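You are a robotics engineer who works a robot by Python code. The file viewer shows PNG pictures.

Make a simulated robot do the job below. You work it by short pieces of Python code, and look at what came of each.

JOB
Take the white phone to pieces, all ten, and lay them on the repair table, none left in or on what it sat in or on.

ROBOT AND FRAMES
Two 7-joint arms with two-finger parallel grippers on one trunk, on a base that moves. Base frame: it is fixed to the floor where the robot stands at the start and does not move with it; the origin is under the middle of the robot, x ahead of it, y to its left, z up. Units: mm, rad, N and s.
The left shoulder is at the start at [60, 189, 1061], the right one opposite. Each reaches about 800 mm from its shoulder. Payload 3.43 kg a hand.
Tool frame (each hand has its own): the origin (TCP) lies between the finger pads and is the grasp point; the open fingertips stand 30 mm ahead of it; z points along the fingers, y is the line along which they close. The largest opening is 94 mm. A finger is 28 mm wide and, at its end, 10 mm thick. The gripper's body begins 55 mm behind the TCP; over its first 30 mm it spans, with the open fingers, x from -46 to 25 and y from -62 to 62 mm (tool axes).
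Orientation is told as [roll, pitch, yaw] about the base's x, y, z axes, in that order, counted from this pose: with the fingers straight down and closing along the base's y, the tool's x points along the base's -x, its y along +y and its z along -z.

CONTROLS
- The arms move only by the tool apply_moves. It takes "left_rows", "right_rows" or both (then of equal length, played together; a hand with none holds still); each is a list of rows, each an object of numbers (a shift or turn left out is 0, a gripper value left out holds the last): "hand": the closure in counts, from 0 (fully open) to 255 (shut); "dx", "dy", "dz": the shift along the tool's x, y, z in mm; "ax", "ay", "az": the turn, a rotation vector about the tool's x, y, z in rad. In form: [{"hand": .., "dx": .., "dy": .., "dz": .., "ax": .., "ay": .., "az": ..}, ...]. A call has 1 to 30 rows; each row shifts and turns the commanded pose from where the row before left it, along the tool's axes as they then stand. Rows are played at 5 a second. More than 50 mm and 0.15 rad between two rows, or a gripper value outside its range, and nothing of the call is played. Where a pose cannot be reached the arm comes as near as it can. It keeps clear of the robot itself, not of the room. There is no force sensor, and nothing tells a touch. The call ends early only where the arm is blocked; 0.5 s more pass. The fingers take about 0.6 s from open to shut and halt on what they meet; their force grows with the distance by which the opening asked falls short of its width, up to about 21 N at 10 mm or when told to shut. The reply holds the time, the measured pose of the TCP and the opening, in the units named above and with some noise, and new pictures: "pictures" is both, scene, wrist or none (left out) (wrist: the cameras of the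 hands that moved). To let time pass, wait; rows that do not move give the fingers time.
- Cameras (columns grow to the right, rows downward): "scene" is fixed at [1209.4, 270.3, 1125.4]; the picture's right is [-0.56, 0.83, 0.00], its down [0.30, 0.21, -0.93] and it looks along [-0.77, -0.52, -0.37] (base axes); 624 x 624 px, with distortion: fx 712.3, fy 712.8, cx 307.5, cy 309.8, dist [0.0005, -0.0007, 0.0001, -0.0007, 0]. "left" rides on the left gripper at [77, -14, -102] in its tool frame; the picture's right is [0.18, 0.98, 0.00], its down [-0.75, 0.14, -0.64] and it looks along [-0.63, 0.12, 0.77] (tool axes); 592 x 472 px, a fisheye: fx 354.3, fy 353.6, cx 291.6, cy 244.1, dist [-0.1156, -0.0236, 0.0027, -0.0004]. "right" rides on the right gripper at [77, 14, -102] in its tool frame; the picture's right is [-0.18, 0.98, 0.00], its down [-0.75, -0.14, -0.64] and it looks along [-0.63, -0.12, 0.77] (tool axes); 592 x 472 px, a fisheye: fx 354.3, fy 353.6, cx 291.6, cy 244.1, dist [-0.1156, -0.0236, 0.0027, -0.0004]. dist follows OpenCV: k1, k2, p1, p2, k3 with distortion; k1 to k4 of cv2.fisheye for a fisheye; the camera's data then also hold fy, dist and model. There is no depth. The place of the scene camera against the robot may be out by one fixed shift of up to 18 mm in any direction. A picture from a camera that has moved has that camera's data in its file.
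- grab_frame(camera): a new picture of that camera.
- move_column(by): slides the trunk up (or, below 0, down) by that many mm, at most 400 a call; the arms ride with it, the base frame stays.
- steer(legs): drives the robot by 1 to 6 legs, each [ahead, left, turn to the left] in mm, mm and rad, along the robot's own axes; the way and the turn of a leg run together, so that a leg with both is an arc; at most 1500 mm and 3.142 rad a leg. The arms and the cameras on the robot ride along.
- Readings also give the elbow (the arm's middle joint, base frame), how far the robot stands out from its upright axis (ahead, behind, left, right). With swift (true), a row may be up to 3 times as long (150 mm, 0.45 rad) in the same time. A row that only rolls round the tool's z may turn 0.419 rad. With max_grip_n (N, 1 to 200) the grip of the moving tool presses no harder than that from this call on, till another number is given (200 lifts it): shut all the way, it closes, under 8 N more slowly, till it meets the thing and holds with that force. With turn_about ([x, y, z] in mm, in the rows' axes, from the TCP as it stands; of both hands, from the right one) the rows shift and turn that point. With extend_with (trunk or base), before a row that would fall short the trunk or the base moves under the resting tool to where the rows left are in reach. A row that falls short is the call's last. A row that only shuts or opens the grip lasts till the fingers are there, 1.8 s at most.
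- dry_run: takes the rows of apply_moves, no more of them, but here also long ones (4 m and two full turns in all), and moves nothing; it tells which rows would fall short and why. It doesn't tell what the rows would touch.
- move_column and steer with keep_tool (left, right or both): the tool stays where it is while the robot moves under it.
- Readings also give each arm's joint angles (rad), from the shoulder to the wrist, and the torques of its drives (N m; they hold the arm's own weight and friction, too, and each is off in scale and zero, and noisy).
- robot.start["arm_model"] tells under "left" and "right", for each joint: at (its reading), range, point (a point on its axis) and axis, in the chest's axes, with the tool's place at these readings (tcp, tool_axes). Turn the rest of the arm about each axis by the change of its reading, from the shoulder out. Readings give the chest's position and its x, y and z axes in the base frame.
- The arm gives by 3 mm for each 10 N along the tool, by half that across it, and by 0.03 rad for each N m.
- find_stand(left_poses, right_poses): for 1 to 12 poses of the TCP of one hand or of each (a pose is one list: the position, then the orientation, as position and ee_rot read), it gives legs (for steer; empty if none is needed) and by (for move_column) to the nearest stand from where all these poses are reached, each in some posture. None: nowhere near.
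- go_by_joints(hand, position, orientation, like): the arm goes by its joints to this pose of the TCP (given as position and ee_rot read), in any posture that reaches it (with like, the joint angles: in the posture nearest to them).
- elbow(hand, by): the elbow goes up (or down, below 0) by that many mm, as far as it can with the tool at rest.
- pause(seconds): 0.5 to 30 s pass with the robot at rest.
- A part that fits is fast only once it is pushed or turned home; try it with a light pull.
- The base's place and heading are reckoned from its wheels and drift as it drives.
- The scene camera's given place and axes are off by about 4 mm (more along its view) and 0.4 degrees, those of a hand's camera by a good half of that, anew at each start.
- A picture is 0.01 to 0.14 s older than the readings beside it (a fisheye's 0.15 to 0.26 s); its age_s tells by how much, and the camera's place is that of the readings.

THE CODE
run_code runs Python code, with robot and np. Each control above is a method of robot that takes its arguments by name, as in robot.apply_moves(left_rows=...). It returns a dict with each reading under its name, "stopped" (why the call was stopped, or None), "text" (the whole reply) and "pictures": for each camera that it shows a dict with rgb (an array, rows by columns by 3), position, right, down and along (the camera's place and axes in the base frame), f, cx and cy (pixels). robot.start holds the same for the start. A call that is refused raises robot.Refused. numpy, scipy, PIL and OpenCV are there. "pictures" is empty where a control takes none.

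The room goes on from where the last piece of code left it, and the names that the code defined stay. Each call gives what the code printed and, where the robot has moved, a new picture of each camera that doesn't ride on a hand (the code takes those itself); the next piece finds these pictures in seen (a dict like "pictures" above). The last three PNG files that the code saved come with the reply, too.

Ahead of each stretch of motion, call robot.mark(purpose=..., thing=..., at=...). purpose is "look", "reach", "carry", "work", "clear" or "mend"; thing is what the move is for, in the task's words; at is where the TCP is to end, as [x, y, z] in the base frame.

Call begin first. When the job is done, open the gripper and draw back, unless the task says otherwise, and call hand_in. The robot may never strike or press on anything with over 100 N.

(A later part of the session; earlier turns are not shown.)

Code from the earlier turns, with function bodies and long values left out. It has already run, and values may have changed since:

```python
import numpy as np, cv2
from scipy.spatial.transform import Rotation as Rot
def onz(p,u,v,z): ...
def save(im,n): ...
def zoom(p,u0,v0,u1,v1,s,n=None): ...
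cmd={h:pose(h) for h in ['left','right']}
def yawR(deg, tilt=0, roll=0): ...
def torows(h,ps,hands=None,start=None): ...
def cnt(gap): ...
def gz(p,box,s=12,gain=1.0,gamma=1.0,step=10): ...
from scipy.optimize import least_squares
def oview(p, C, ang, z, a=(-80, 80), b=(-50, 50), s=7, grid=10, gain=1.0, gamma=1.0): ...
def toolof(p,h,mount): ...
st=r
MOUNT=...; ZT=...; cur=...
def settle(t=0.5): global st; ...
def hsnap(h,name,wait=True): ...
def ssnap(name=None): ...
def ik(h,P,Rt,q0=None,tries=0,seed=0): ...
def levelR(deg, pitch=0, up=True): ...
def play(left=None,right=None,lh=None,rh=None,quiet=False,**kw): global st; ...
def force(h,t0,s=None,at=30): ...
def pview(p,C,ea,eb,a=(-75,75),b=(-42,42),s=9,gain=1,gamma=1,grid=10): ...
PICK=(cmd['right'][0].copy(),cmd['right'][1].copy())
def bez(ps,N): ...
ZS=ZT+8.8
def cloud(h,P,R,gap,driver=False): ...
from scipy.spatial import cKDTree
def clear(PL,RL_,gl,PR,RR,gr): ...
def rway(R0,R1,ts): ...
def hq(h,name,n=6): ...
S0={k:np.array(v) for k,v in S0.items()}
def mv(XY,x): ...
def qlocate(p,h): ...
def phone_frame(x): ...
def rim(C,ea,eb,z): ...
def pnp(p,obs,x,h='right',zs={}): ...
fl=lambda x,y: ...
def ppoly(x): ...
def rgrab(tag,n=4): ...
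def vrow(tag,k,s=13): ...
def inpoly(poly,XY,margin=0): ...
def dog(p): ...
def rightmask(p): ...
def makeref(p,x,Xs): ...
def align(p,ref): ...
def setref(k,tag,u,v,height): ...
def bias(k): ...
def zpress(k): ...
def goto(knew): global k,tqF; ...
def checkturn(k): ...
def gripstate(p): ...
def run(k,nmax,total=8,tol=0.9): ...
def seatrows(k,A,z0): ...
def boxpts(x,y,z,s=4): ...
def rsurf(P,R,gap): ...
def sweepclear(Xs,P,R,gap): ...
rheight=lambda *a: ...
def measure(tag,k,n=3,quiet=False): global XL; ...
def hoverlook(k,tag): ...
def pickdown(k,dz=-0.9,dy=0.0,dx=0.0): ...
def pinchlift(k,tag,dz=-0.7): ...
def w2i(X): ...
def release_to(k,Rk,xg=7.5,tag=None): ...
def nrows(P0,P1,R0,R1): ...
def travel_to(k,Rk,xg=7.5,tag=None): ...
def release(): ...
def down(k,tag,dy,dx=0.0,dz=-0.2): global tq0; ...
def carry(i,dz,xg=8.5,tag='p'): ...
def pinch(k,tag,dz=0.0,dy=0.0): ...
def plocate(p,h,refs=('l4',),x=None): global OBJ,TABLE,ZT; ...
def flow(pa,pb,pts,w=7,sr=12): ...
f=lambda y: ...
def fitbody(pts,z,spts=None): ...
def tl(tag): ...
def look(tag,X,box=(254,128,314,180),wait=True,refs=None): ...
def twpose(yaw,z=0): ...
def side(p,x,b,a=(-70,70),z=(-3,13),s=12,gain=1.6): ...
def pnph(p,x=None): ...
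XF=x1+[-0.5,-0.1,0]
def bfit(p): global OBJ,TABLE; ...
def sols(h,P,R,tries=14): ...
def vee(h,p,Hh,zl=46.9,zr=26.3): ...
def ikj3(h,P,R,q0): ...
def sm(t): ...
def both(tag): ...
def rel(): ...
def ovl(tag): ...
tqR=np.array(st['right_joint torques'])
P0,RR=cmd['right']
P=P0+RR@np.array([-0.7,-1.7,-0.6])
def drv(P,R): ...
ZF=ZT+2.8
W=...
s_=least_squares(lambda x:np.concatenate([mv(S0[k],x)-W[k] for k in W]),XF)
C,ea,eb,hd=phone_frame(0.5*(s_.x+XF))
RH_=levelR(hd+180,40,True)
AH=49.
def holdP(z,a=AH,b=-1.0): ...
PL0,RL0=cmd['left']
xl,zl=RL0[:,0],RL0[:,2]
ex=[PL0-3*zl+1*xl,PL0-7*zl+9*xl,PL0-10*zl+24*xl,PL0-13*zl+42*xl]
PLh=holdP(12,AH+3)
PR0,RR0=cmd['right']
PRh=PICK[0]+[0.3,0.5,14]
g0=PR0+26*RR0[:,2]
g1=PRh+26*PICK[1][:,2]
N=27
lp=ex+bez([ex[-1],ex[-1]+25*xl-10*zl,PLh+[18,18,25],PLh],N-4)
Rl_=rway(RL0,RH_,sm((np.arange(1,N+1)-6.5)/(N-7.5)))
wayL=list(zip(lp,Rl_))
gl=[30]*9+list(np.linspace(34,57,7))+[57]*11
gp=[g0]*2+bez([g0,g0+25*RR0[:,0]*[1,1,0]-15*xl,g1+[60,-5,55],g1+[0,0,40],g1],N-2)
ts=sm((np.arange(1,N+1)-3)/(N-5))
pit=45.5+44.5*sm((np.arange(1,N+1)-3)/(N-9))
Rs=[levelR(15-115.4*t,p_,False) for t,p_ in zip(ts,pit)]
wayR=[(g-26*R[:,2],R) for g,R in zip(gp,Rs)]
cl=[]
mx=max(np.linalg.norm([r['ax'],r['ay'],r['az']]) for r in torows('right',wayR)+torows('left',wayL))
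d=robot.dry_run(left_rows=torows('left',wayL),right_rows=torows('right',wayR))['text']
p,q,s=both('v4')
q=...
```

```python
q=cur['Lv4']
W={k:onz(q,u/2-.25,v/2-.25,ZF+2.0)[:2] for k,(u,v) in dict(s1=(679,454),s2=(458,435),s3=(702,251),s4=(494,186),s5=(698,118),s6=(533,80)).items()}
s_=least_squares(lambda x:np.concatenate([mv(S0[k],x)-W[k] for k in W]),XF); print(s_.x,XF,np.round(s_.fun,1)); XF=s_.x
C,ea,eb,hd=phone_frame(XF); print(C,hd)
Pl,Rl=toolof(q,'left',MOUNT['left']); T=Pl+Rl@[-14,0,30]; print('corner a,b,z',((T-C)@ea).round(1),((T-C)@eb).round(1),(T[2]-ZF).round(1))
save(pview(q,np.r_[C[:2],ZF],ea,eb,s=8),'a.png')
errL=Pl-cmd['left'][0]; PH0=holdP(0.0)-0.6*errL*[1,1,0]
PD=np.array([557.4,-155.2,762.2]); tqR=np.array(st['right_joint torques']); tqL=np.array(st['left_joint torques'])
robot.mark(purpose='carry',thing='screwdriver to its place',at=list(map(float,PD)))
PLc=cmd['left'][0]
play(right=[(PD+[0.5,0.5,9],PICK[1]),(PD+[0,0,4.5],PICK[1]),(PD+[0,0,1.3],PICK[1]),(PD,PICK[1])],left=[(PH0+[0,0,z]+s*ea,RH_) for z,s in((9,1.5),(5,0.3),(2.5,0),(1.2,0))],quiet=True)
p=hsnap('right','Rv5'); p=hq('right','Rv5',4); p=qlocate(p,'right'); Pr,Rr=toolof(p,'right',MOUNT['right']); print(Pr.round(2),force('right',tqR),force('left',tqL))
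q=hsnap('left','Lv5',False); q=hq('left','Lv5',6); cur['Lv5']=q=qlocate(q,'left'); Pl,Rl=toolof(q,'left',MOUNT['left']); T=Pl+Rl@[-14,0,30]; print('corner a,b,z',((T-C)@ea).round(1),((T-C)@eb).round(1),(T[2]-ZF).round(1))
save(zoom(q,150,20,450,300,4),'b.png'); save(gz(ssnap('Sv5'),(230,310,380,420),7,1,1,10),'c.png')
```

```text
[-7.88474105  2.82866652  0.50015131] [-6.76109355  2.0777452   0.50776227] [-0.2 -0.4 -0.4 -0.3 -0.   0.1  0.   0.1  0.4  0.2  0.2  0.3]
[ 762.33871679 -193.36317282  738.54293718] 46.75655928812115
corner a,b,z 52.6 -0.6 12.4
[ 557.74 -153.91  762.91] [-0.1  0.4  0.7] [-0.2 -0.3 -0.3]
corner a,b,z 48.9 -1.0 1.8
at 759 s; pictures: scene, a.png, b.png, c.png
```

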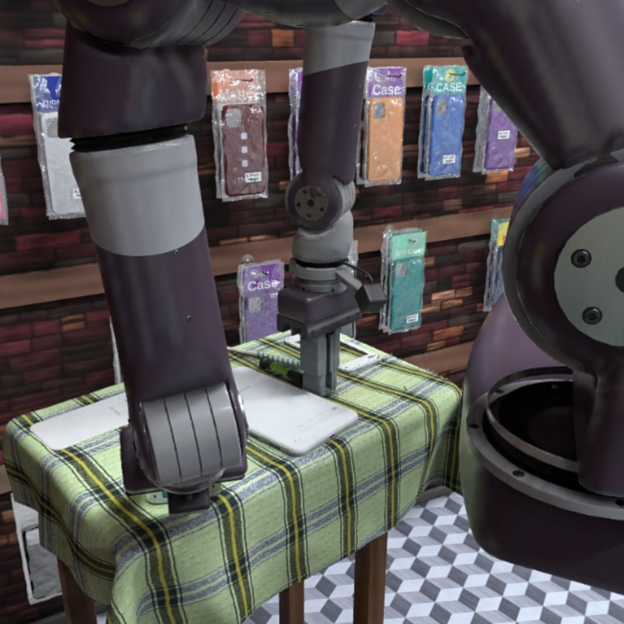

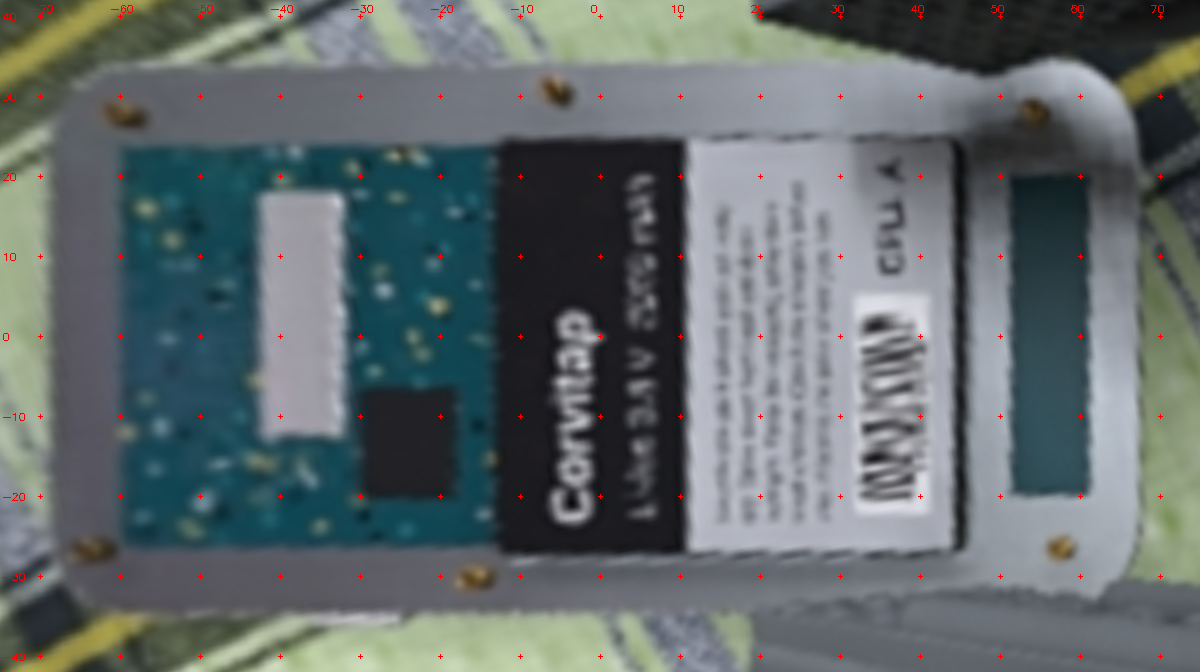

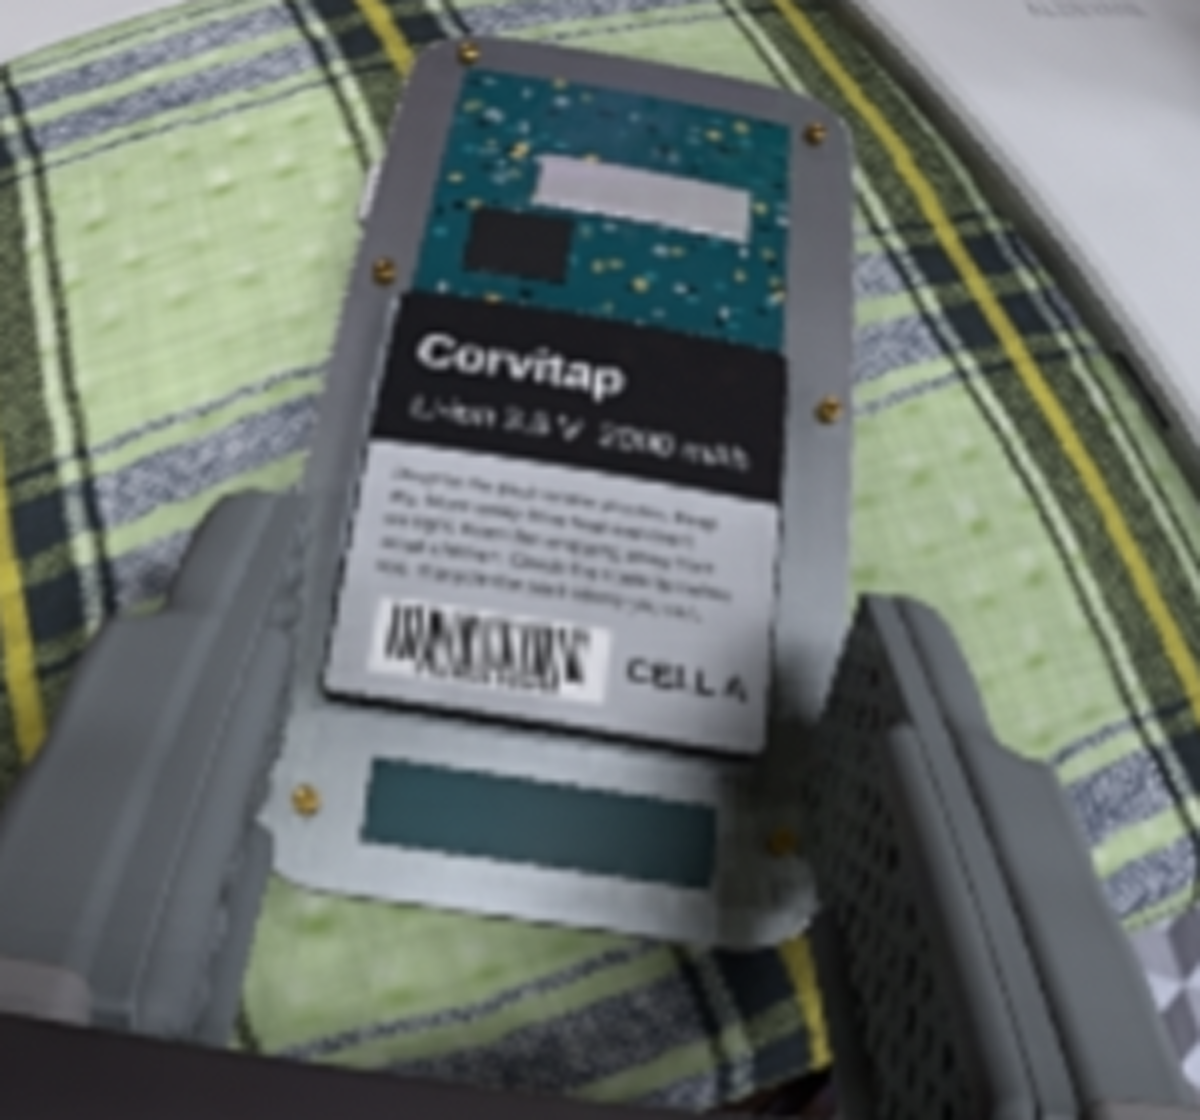

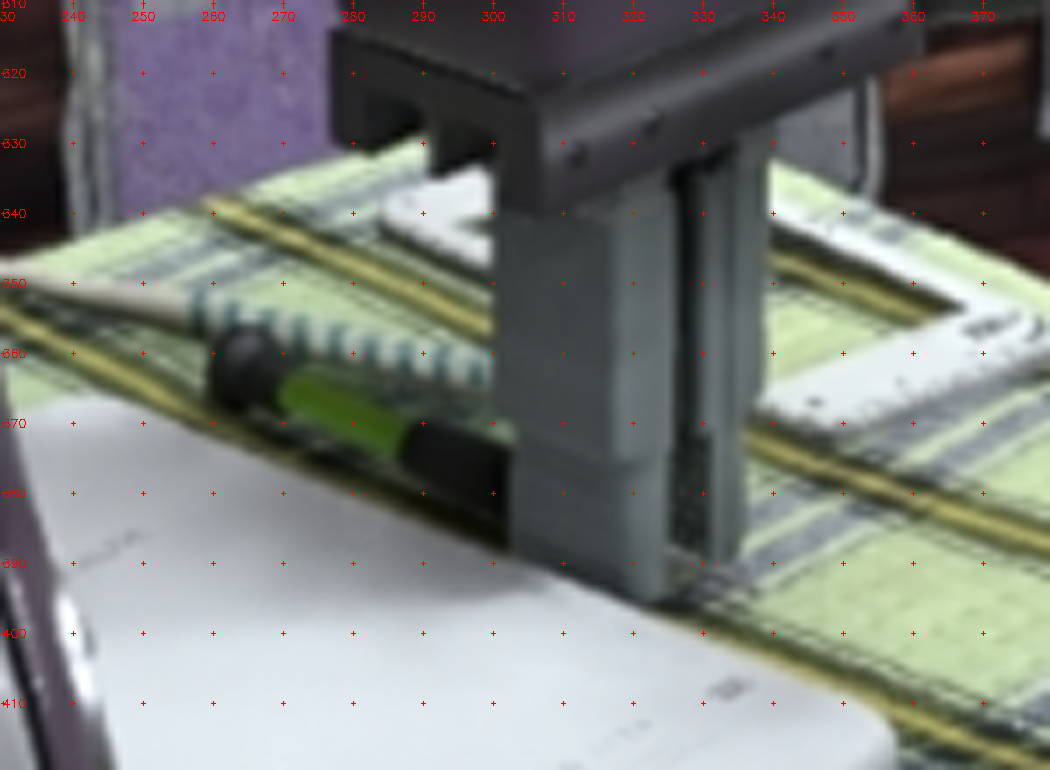

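```python
PD2=PD+[0,-0.3,-0.9]; PLc=cmd['left'][0]
robot.mark(purpose='work',thing='front, held down',at=list(map(float,PLc+[0,0,-5])))
play(right=[(PD2,PICK[1]),(PD2,PICK[1]),(PD2,PICK[1])],rh=[None,None,cnt(16)],left=[(PLc+[0,0,-z]-s*ea,RH_) for z,s in((1.8,0),(3.5,0.4),(5,0.7))],quiet=True)
settle(); print(force('right',tqR),force('left',tqL),st['right_finger_gap'])
q=hsnap('left','Lv6',False); q=hq('left','Lv6',6); cur['Lv6']=q=qlocate(q,'left'); Pl,Rl=toolof(q,'left',MOUNT['left']); T=Pl+Rl@[-14,0,30]; print('corner a,b,z',((T-C)@ea).round(1),((T-C)@eb).round(1),(T[2]-ZF).round(1))
save(zoom(q,150,20,450,300,4),'b.png'); save(np.hstack([gz(ssnap('Sv6'),(240,330,350,410),8,1,1,10),gz(cur['S31'],(240,330,350,410),8,1,1,10)]),'c.png')
```

```text
[-0.   0.4  0.9] [ -0.7  -0.1 -10.8] 16.4
corner a,b,z 46.9 -2.5 0.5
at 761 s; pictures: scene, b.png, c.png
```

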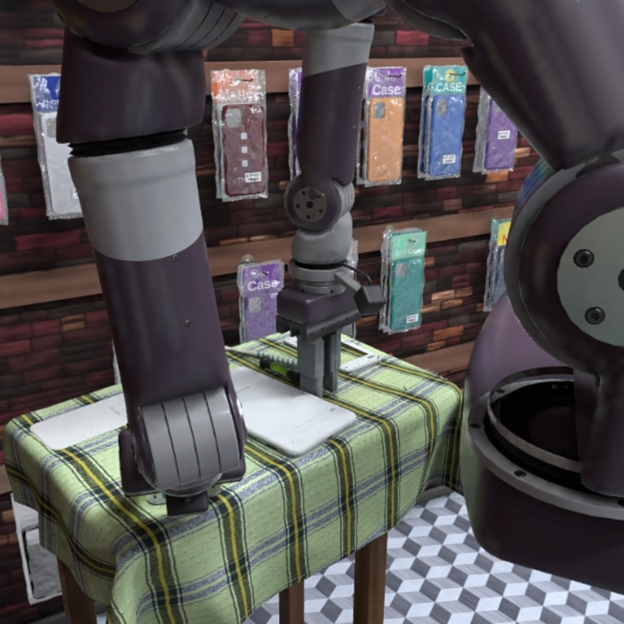

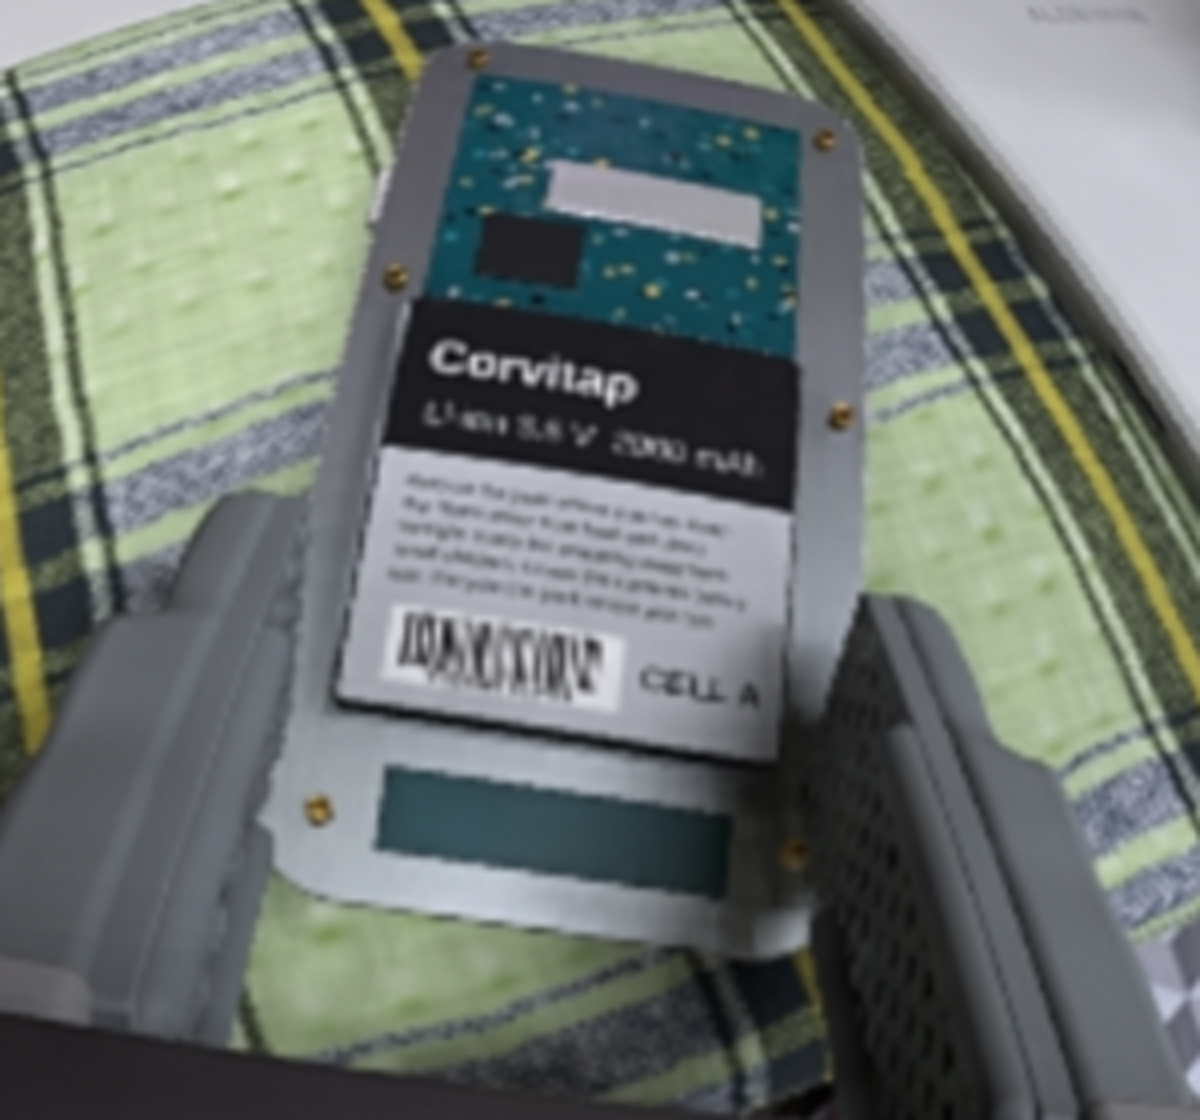

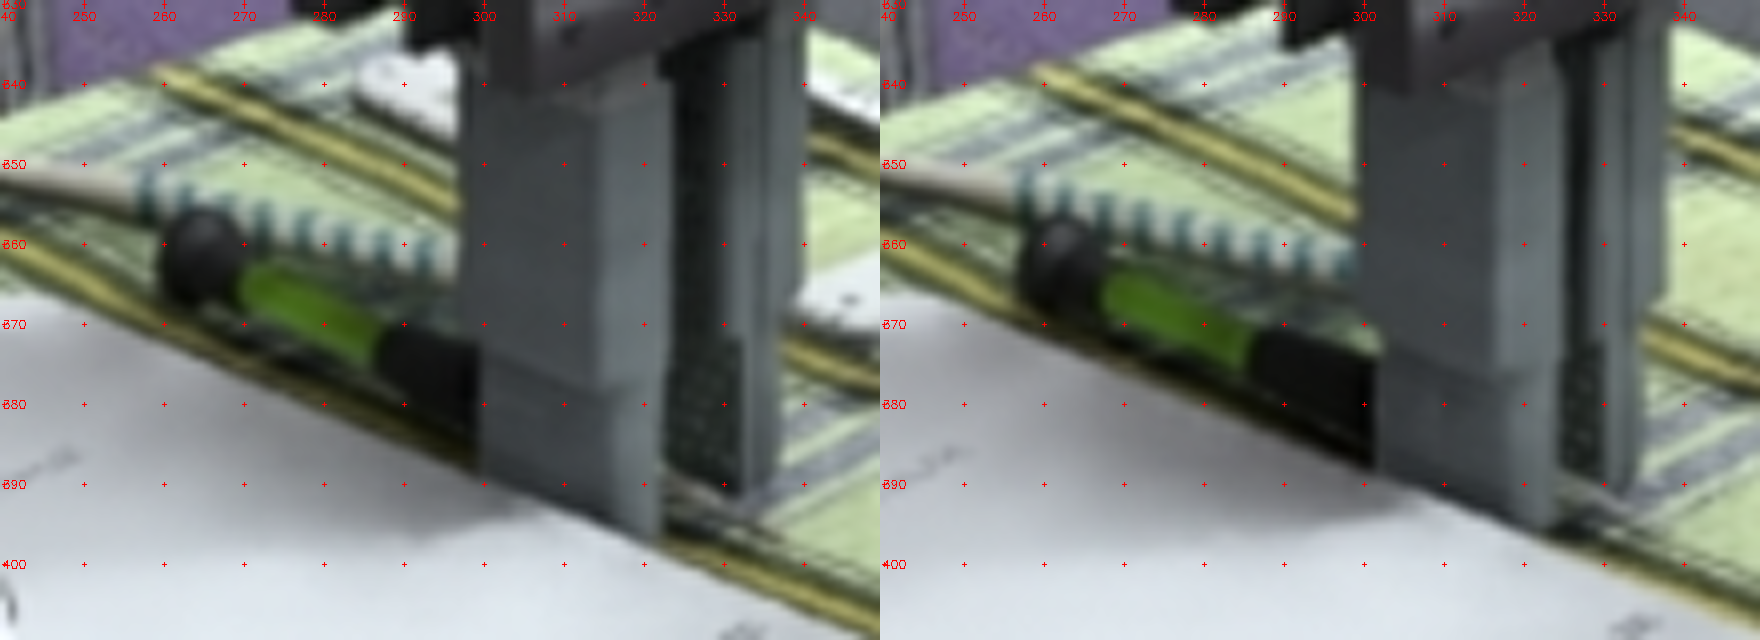

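```python
q=cur['Lv6']
W={k:onz(q,150+u/4-.375,20+v/4-.375,ZF+2.0)[:2] for k,(u,v) in dict(s1=(796,852),s2=(318,810),s3=(841,415),s4=(395,276),s5=(825,140),s6=(477,58)).items()}
s_=least_squares(lambda x:np.concatenate([mv(S0[k],x)-W[k] for k in W]),XF); print(s_.x,XF,np.round(s_.fun,1)); XF=s_.x
C,ea,eb,hd=phone_frame(XF); Pl,Rl=toolof(q,'left',MOUNT['left'])
for x in(-14,14): T=Pl+Rl@[x,0,30]; print('corner a,b,z',((T-C)@ea).round(1),((T-C)@eb).round(1),(T[2]-ZF).round(1))
RM=yawR(hd); P0,R0=cmd['right']; P1=np.r_[(C+7*ea-1.6*eb)[:2],ZS+30+5]
N=22; ps=bez([P0+[0,0,20],P0+[0,0,50],0.5*(P0+P1)+[0,0,45],P1-22*ea+[0,0,28],P1],N); ts=sm((np.arange(1,N+1))/(N-1))
way=[(P0+[0,0,3],R0),(P0+[0,0,10],R0),(P0+[0,0,20],R0)]+[(p,yawR(-100.4+(hd+100.4)*t)) for p,t in zip(ps,ts)]
gs=[16]*6+list(np.linspace(22,59,8))+[59]*(N-11)
print([round(clear(Pl,Rl,57,p,r,g)) for (p,r),g in zip(way,gs)],[round(p[2]-30-ZT) for p,r in way])
rows=torows('right',way); print(max(np.linalg.norm([r['ax'],r['ay'],r['az']]) for r in rows))
d=robot.dry_run(right_rows=rows)['text']; print(d)
assert d.startswith('every')
robot.mark(purpose='reach',thing='battery',at=list(map(float,P1)))
play(right=way,rh=[None]*6+[cnt(g) for g in gs[6:]])
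p,q,s=both('v7'); o=bfit(p if False else cur['Rv7']); print(force('left',tqL))
```

```text
[-8.32664407  2.05858386  0.49781547] [-7.88474105  2.82866652  0.50015131] [-0.4 -0.7 -0.6 -0.4  0.3  0.1 -0.1  0.3  0.5  0.1  0.2  0.5]
corner a,b,z 47.8 -2.1 0.5
corner a,b,z 30.0 -2.1 22.1
[148, 151, 156, 158, 159, 160, 158, 152, 144, 131, 116, 101, 86, 72, 60, 49, 39, 30, 23, 18, 14, 13, 12, 11, 10] [5, 12, 22, 24, 27, 31, 34, 37, 40, 43, 44, 45, 46, 45, 44, 42, 40, 37, 34, 30, 26, 23, 19, 16, 14]
0.16181426278087638
every row is in reach
Traceback (most recent call last):
  File "code246", line 15, in <module>
    play(right=way,rh=[None]*6+[cnt(g) for g in gs[6:]])
    ~~~~^^^^^^^^^^^^^^^^^^^^^^^^^^^^^^^^^^^^^^^^^^^^^^^^
  File "code28", line 7, in play
    r=robot.apply_moves(**d,**kw); st=r; log.append({k:v for k,v in r.items() if k!='pictures'})
Refused: row 11 steps farther than a row can; nothing moved
at 761 s; pictures: scene
```

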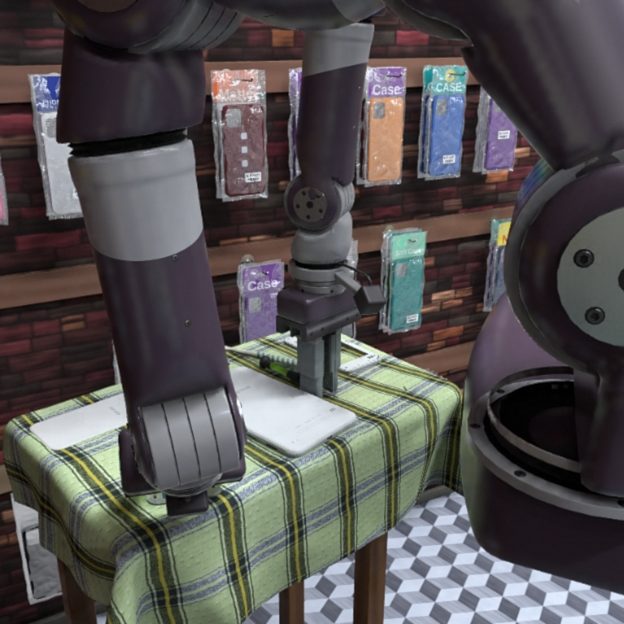

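```python
N=22; t_=np.clip(np.arange(1,N+1)/(N-1),0,1); ts=0.75*t_+0.25*(3*t_**2-2*t_**3)
way=[(P0+[0,0,3],R0),(P0+[0,0,10],R0),(P0+[0,0,20],R0)]+[(p,yawR(-100.4+(hd+100.4)*t)) for p,t in zip(ps,ts)]
cl=[round(clear(Pl,Rl,57,p,r,g)) for (p,r),g in zip(way,gs)]; print(cl); assert min(cl)>=8
play(right=way,rh=[None]*6+[cnt(g) for g in gs[6:]])
p,q,s=both('v7'); o=bfit(cur['Rv7']); print(force('left',tqL))
```

```text
[148, 151, 156, 158, 161, 160, 156, 149, 141, 132, 117, 102, 87, 72, 59, 47, 36, 27, 19, 14, 11, 10, 10, 11, 10]
t 766.0 stopped None {"right joints allow a turn about the tool's z of": [4.712, -1.222]}
right [ 769.1 -188.5  774.8] [-0.002, -0.002, 0.815] gap 59.3 err [1.2 1.6 1.3] [ 0.002 -0.002 -0.001] q [-0.579, 0.913, 0.058, 1.644, 0.002, 0.525, -1.676] tq [-0.03, -10.51, -7.3, -3.43, 0.09, -0.17, 0.07]
203 res 0.15 battery top centre in tool [-9.83 -0.88 38.21] its long axis in tool [-1.0e+00  1.3e-03  5.0e-04]
[ -0.2   0.2 -10.6]
at 767 s; pictures: scene, a.png, b.png
```

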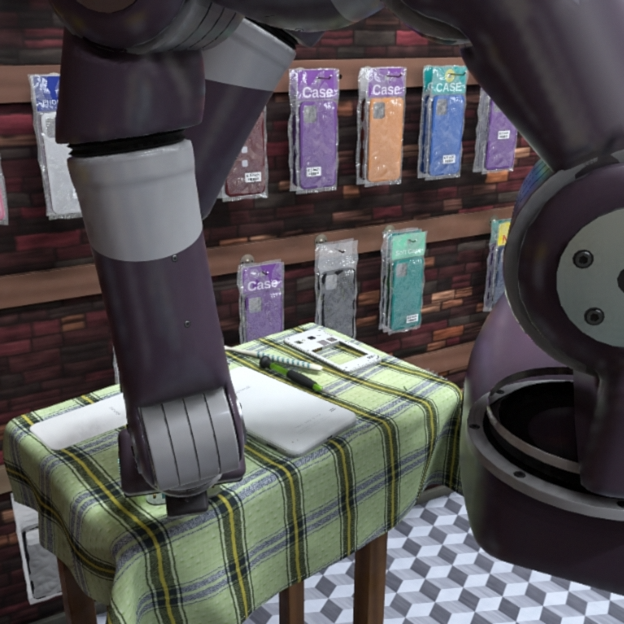

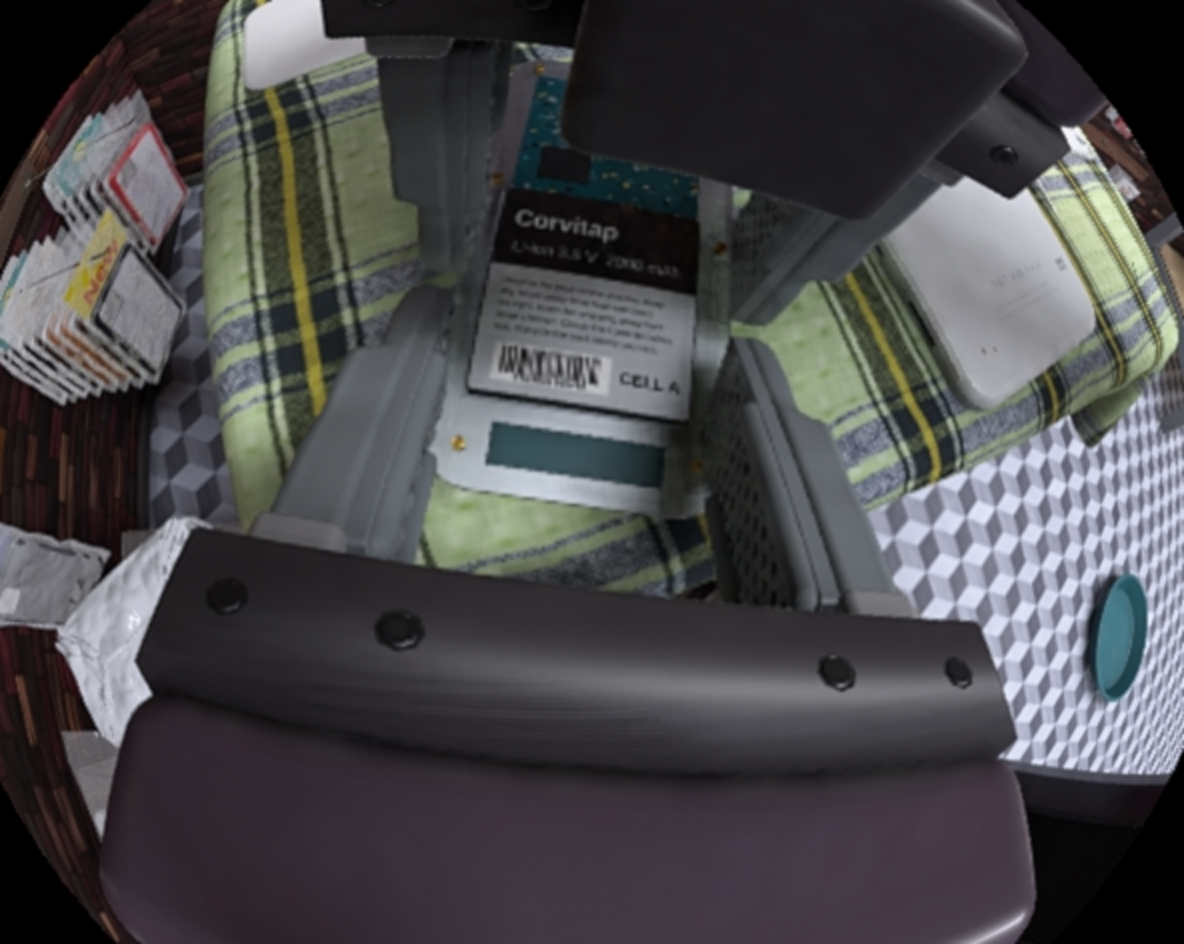

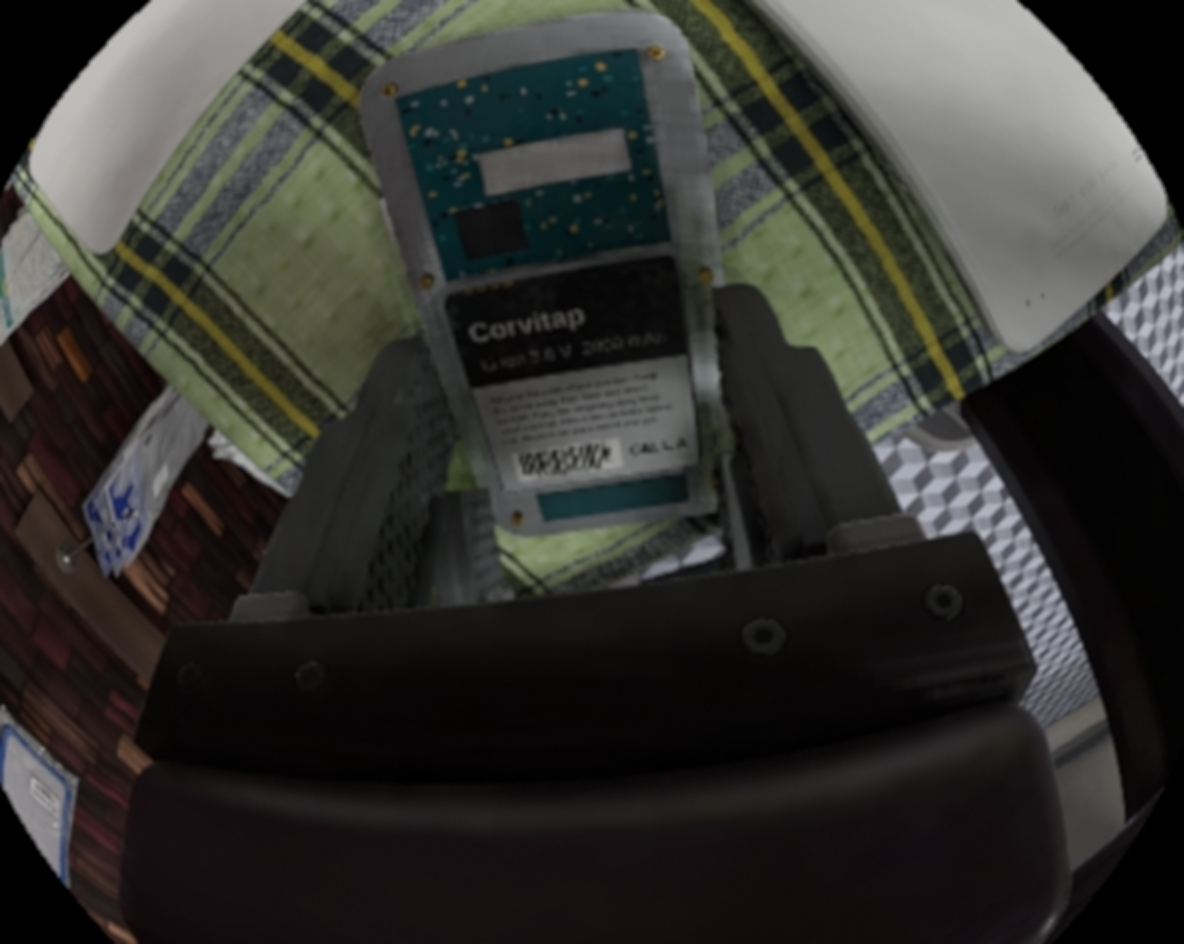

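```python
P0=cmd['right'][0]; tqR=np.array(st['right_joint torques'])
P=P0+RM@np.array([-4.9,-0.6,11.0])
robot.mark(purpose='reach',thing='battery',at=list(map(float,P)))
play(right=[(P+[0,0,z]-s*ea,RM) for z,s in((8,2.5),(4.5,0.6),(1.5,0),(0,0))],quiet=True)
p,q,s=both('v8'); o=bfit(cur['Rv8']); print(force('left',tqL),force('right',tqR))
```

```text
155 res 0.12 battery top centre in tool [-4.73 -0.53 26.49] its long axis in tool [-1.0e+00  3.3e-03 -1.0e-04]
[  0.1   0.  -10.2] [-0.4  0.6 -0.4]
at 768 s; pictures: scene, a.png, b.png
```

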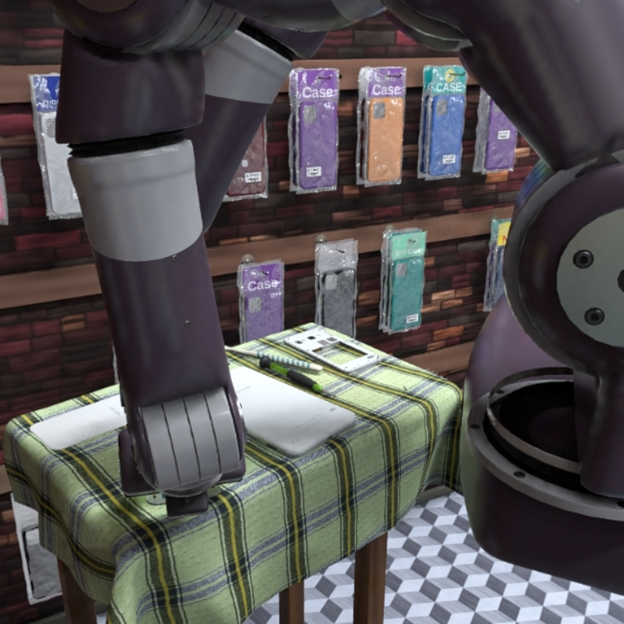

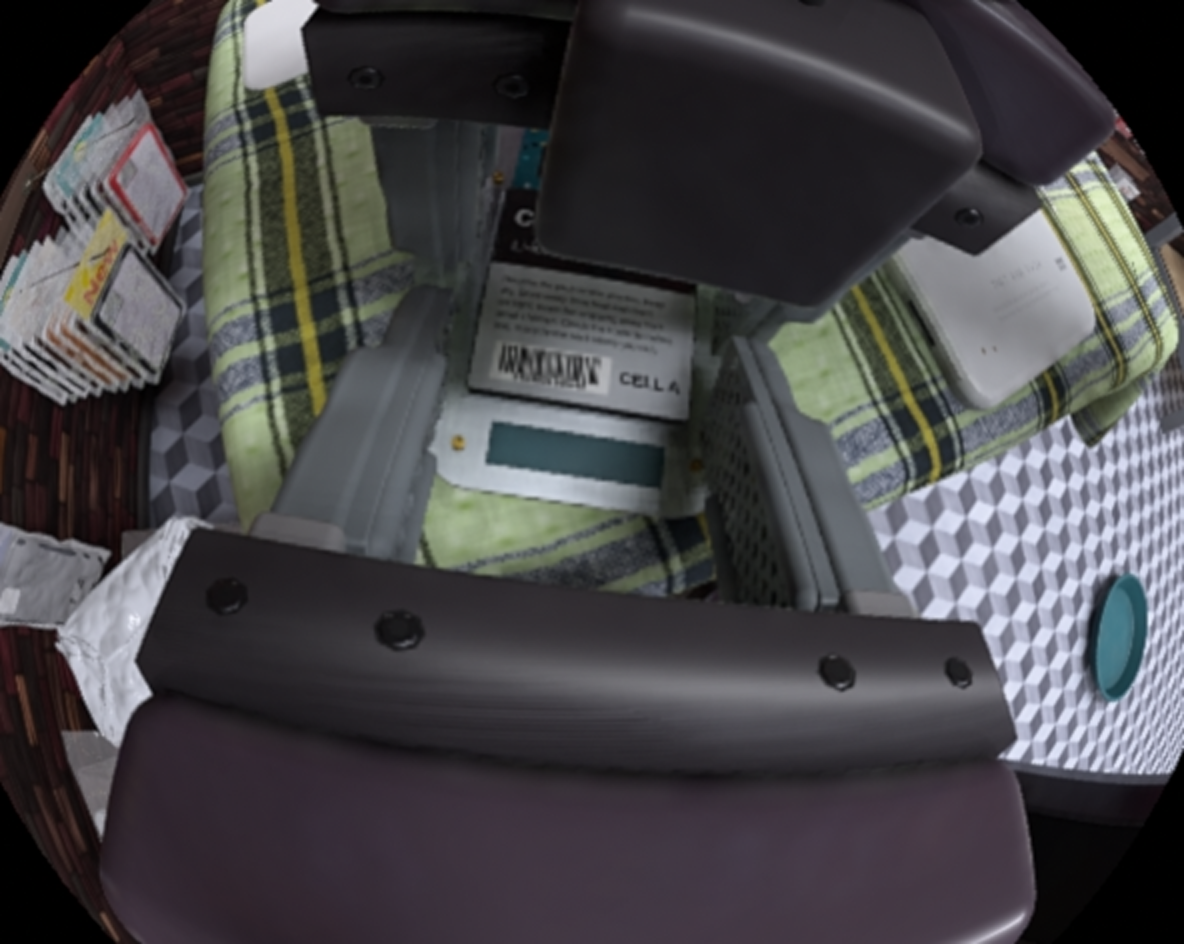

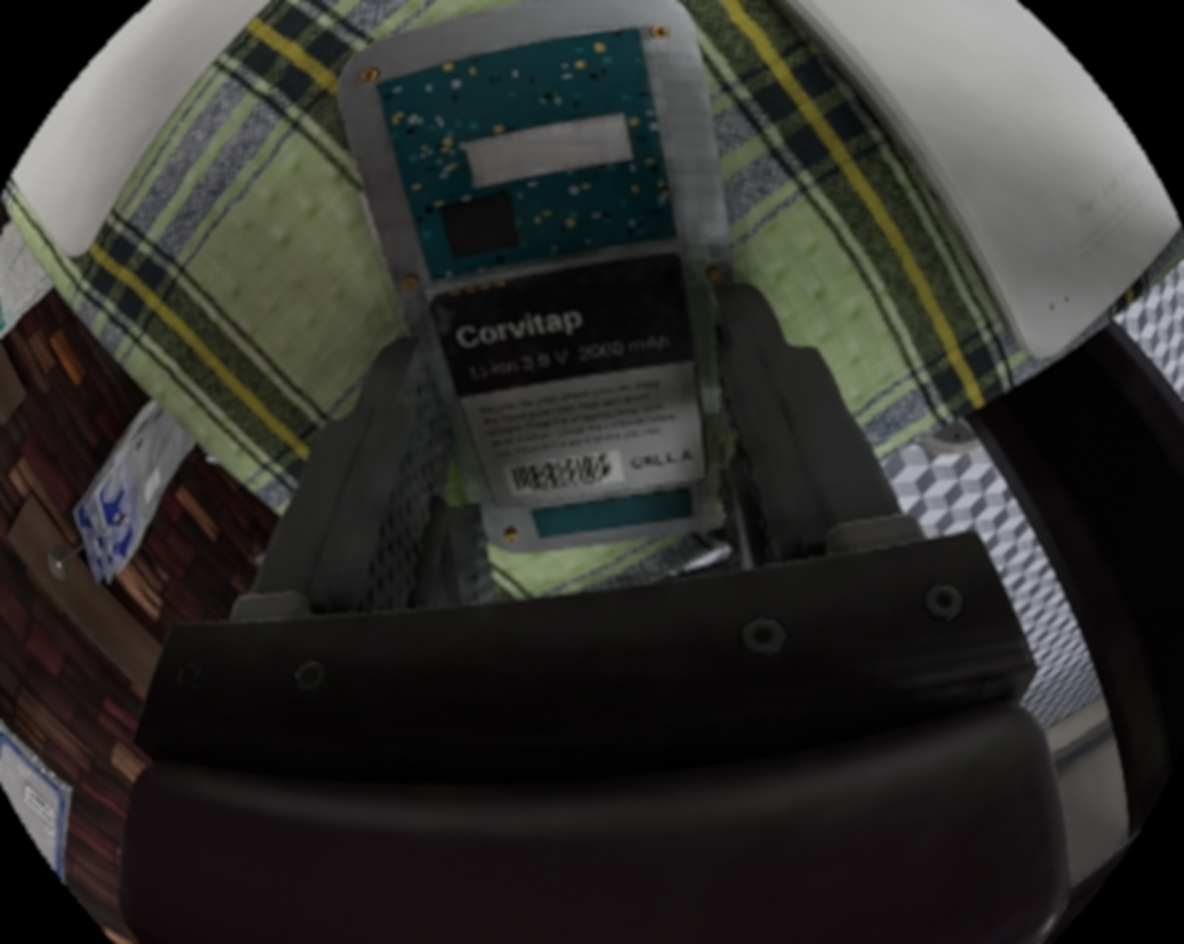

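```python
P=cmd['right'][0]+[0,0,0.3]; PLc=cmd['left'][0]+[0,0,-1.0]
play(right=[(P,RM)],left=[(PLc,RH_)],rh=[255],quiet=True,max_grip_n=200); print('gap',st['right_finger_gap'],force('left',tqL),force('right',tqR)); PBT=P.copy()
if 48.5<st['right_finger_gap']<51:
    robot.mark(purpose='work',thing='battery',at=list(map(float,P+[0,0,4.5])))
    play(right=[(P+[0,0,z],RM) for z in (1.5,3,4.5)],quiet=True)
p,q,s=both('v9'); o=bfit(cur['Rv9']); print(st['right_finger_gap'],force('left',tqL),force('right',tqR))
save(np.hstack([gz(cur['Lv9'],(200,90,400,280),4,1.3,1,20),gz(cur['Lv8'],(200,90,400,280),4,1.3,1,20)]),'a.png')
save(np.hstack([gz(cur['Rv9'],(150,0,400,300),3,1.5,1,20),gz(cur['Rv8'],(150,0,400,300),3,1.5,1,20)]),'b.png')
```

```text
gap 49.9 [  0.9   1.3 -14.1] [-0.   0.4 -0.9]
131 res 0.17 battery top centre in tool [-5.74 -0.17 27.42] its long axis in tool [-1.0e+00 -4.0e-04 -1.3e-03]
49.9 [ -0.2  -0.9 -16.1] [-0.  -0.   0.4]
at 771 s; pictures: scene, a.png, b.png
```

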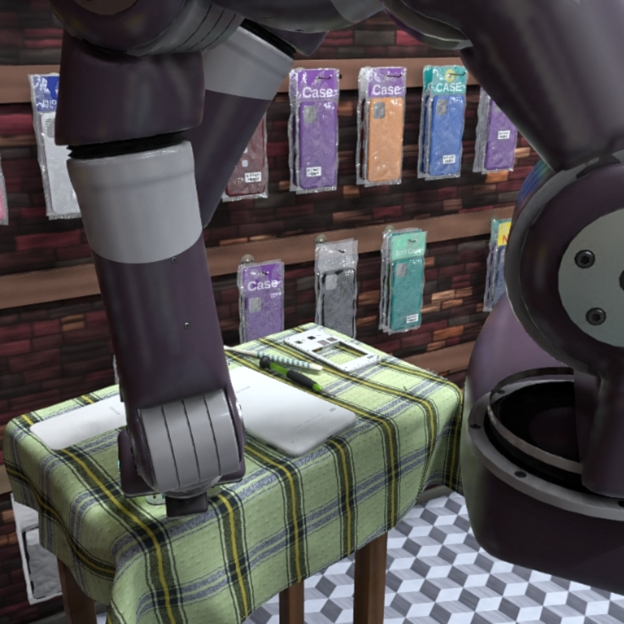

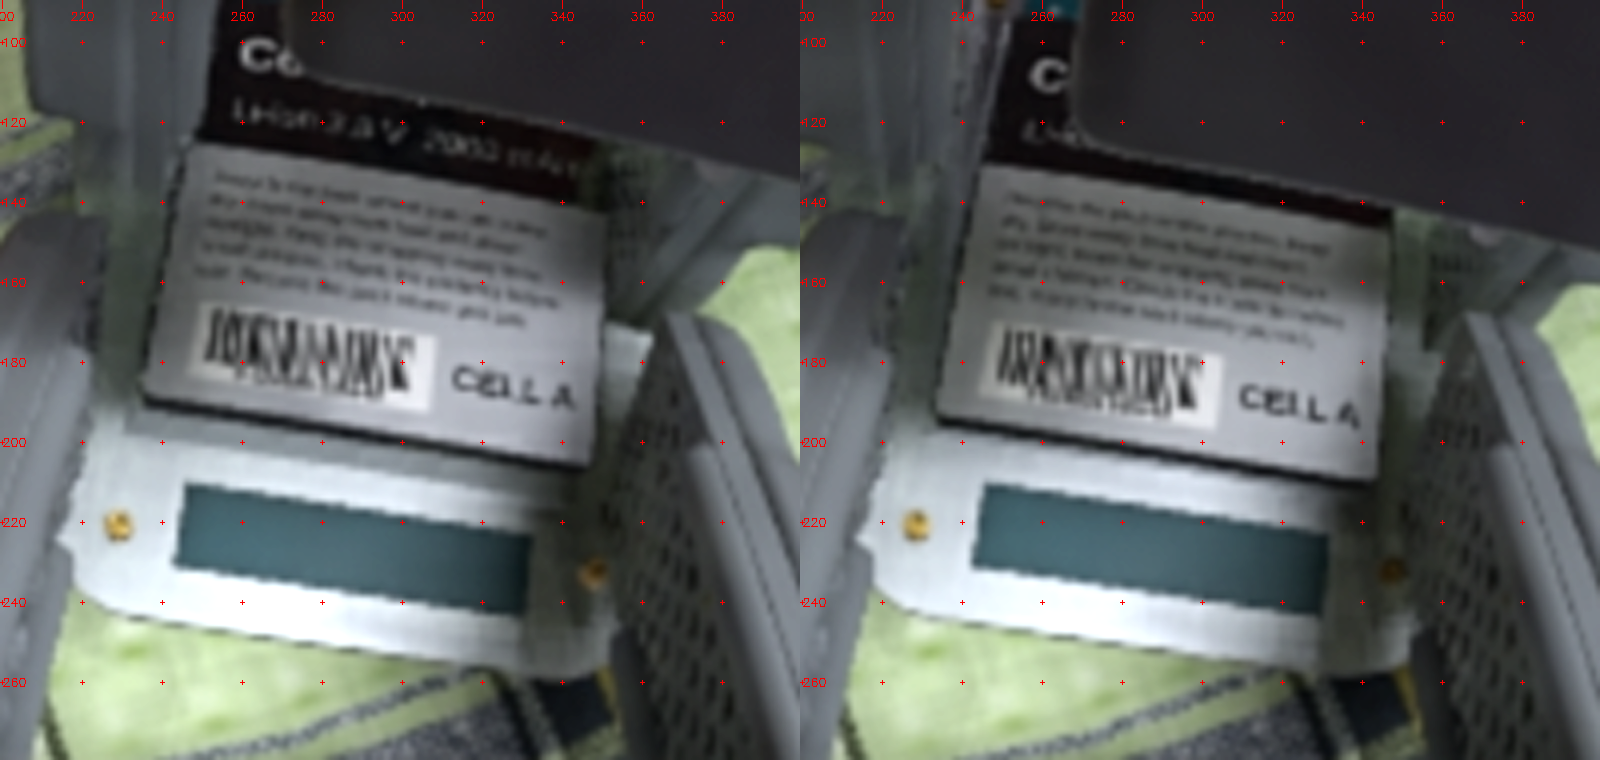

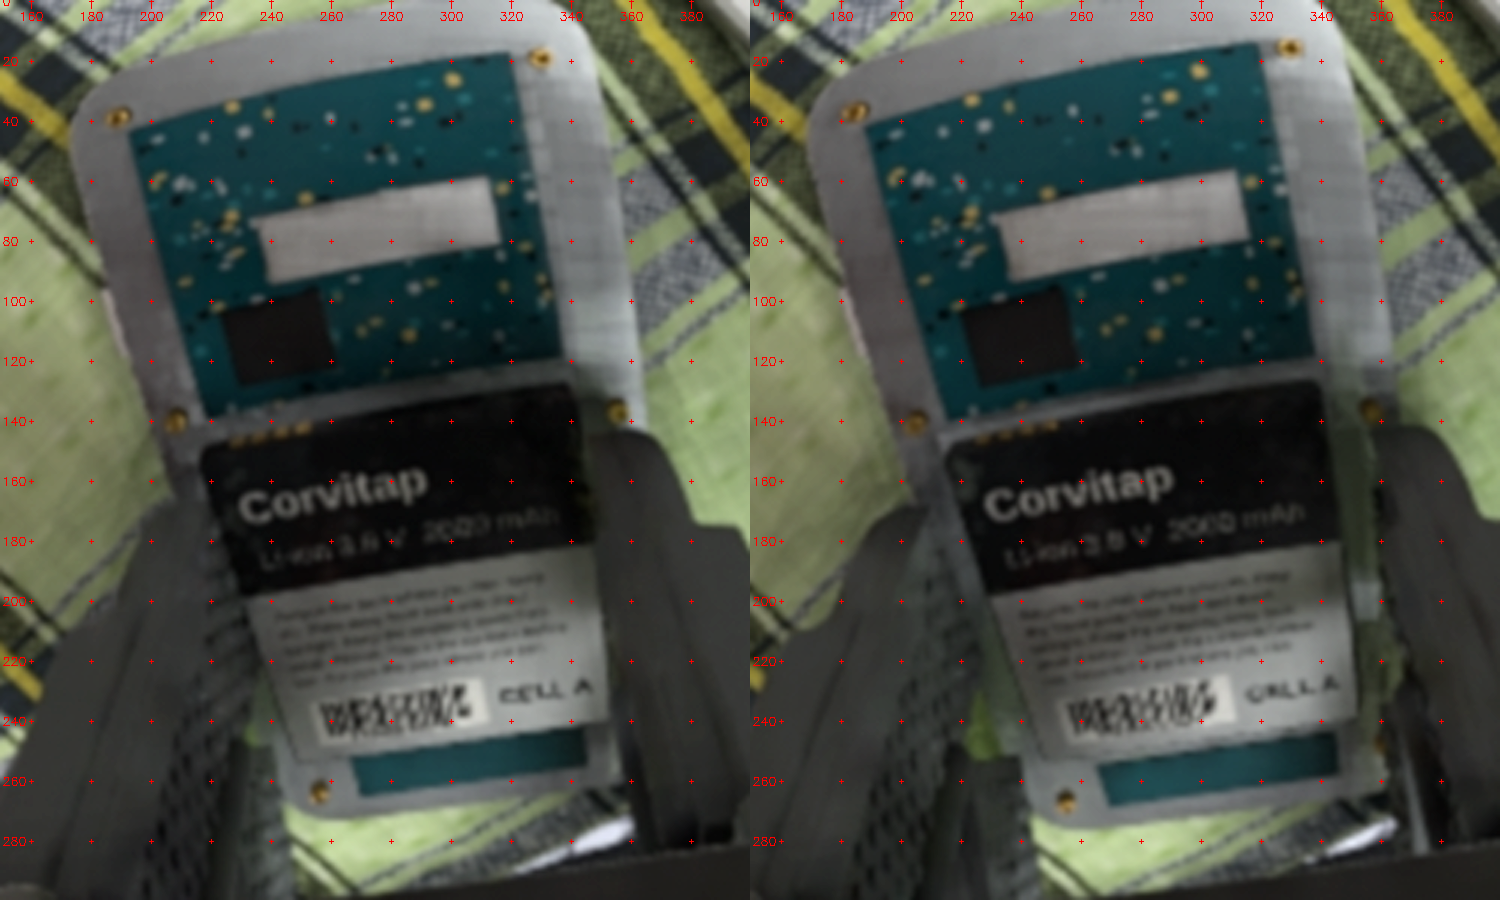

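```python
im=oview(cur['Rv4'],(500,-120),0,ZT,a=(-110,110),b=(-90,100),s=4.5,grid=20)
def w2i(X): return (int((X[0]-500+110)*4.5),int((100-(X[1]+120))*4.5))
CBT=np.array([514.,-112.]); hb=np.radians(74); u_=np.array([np.cos(hb),np.sin(hb)]); v_=np.array([-u_[1],u_[0]])
cv2.polylines(im,[np.array([w2i(CBT+a*28.5*u_+b*25*v_) for a,b in((1,1),(1,-1),(-1,-1),(-1,1))])],True,(255,0,255),2)
for sgn in(1,-1): cv2.polylines(im,[np.array([w2i(CBT+(a*14-5.5)*u_+sgn*b*v_) for a,b in((1,25),(1,39),(-1,39),(-1,25))])],True,(0,0,255),2)
save(im,'a.png')
print(ik('right',np.r_[CBT,ZT+33],yawR(74),np.array(st['right_joint angles'])),ik('right',np.r_[CBT,ZT+33],yawR(-16),np.array(st['right_joint angles'])))
```

```text
(np.float64(4.07474475504005e-05), array([ 0.00687264,  0.51438701,  0.45162328,  2.17767209, -0.53505941,
       -0.00231166, -2.20184196])) (np.float64(6.422753796222016e-05), array([ 0.00733179,  0.49879424,  0.47657978,  2.1622517 ,  0.25659993,
        0.00421425, -1.42316081]))
at 771 s; pictures: a.png
```

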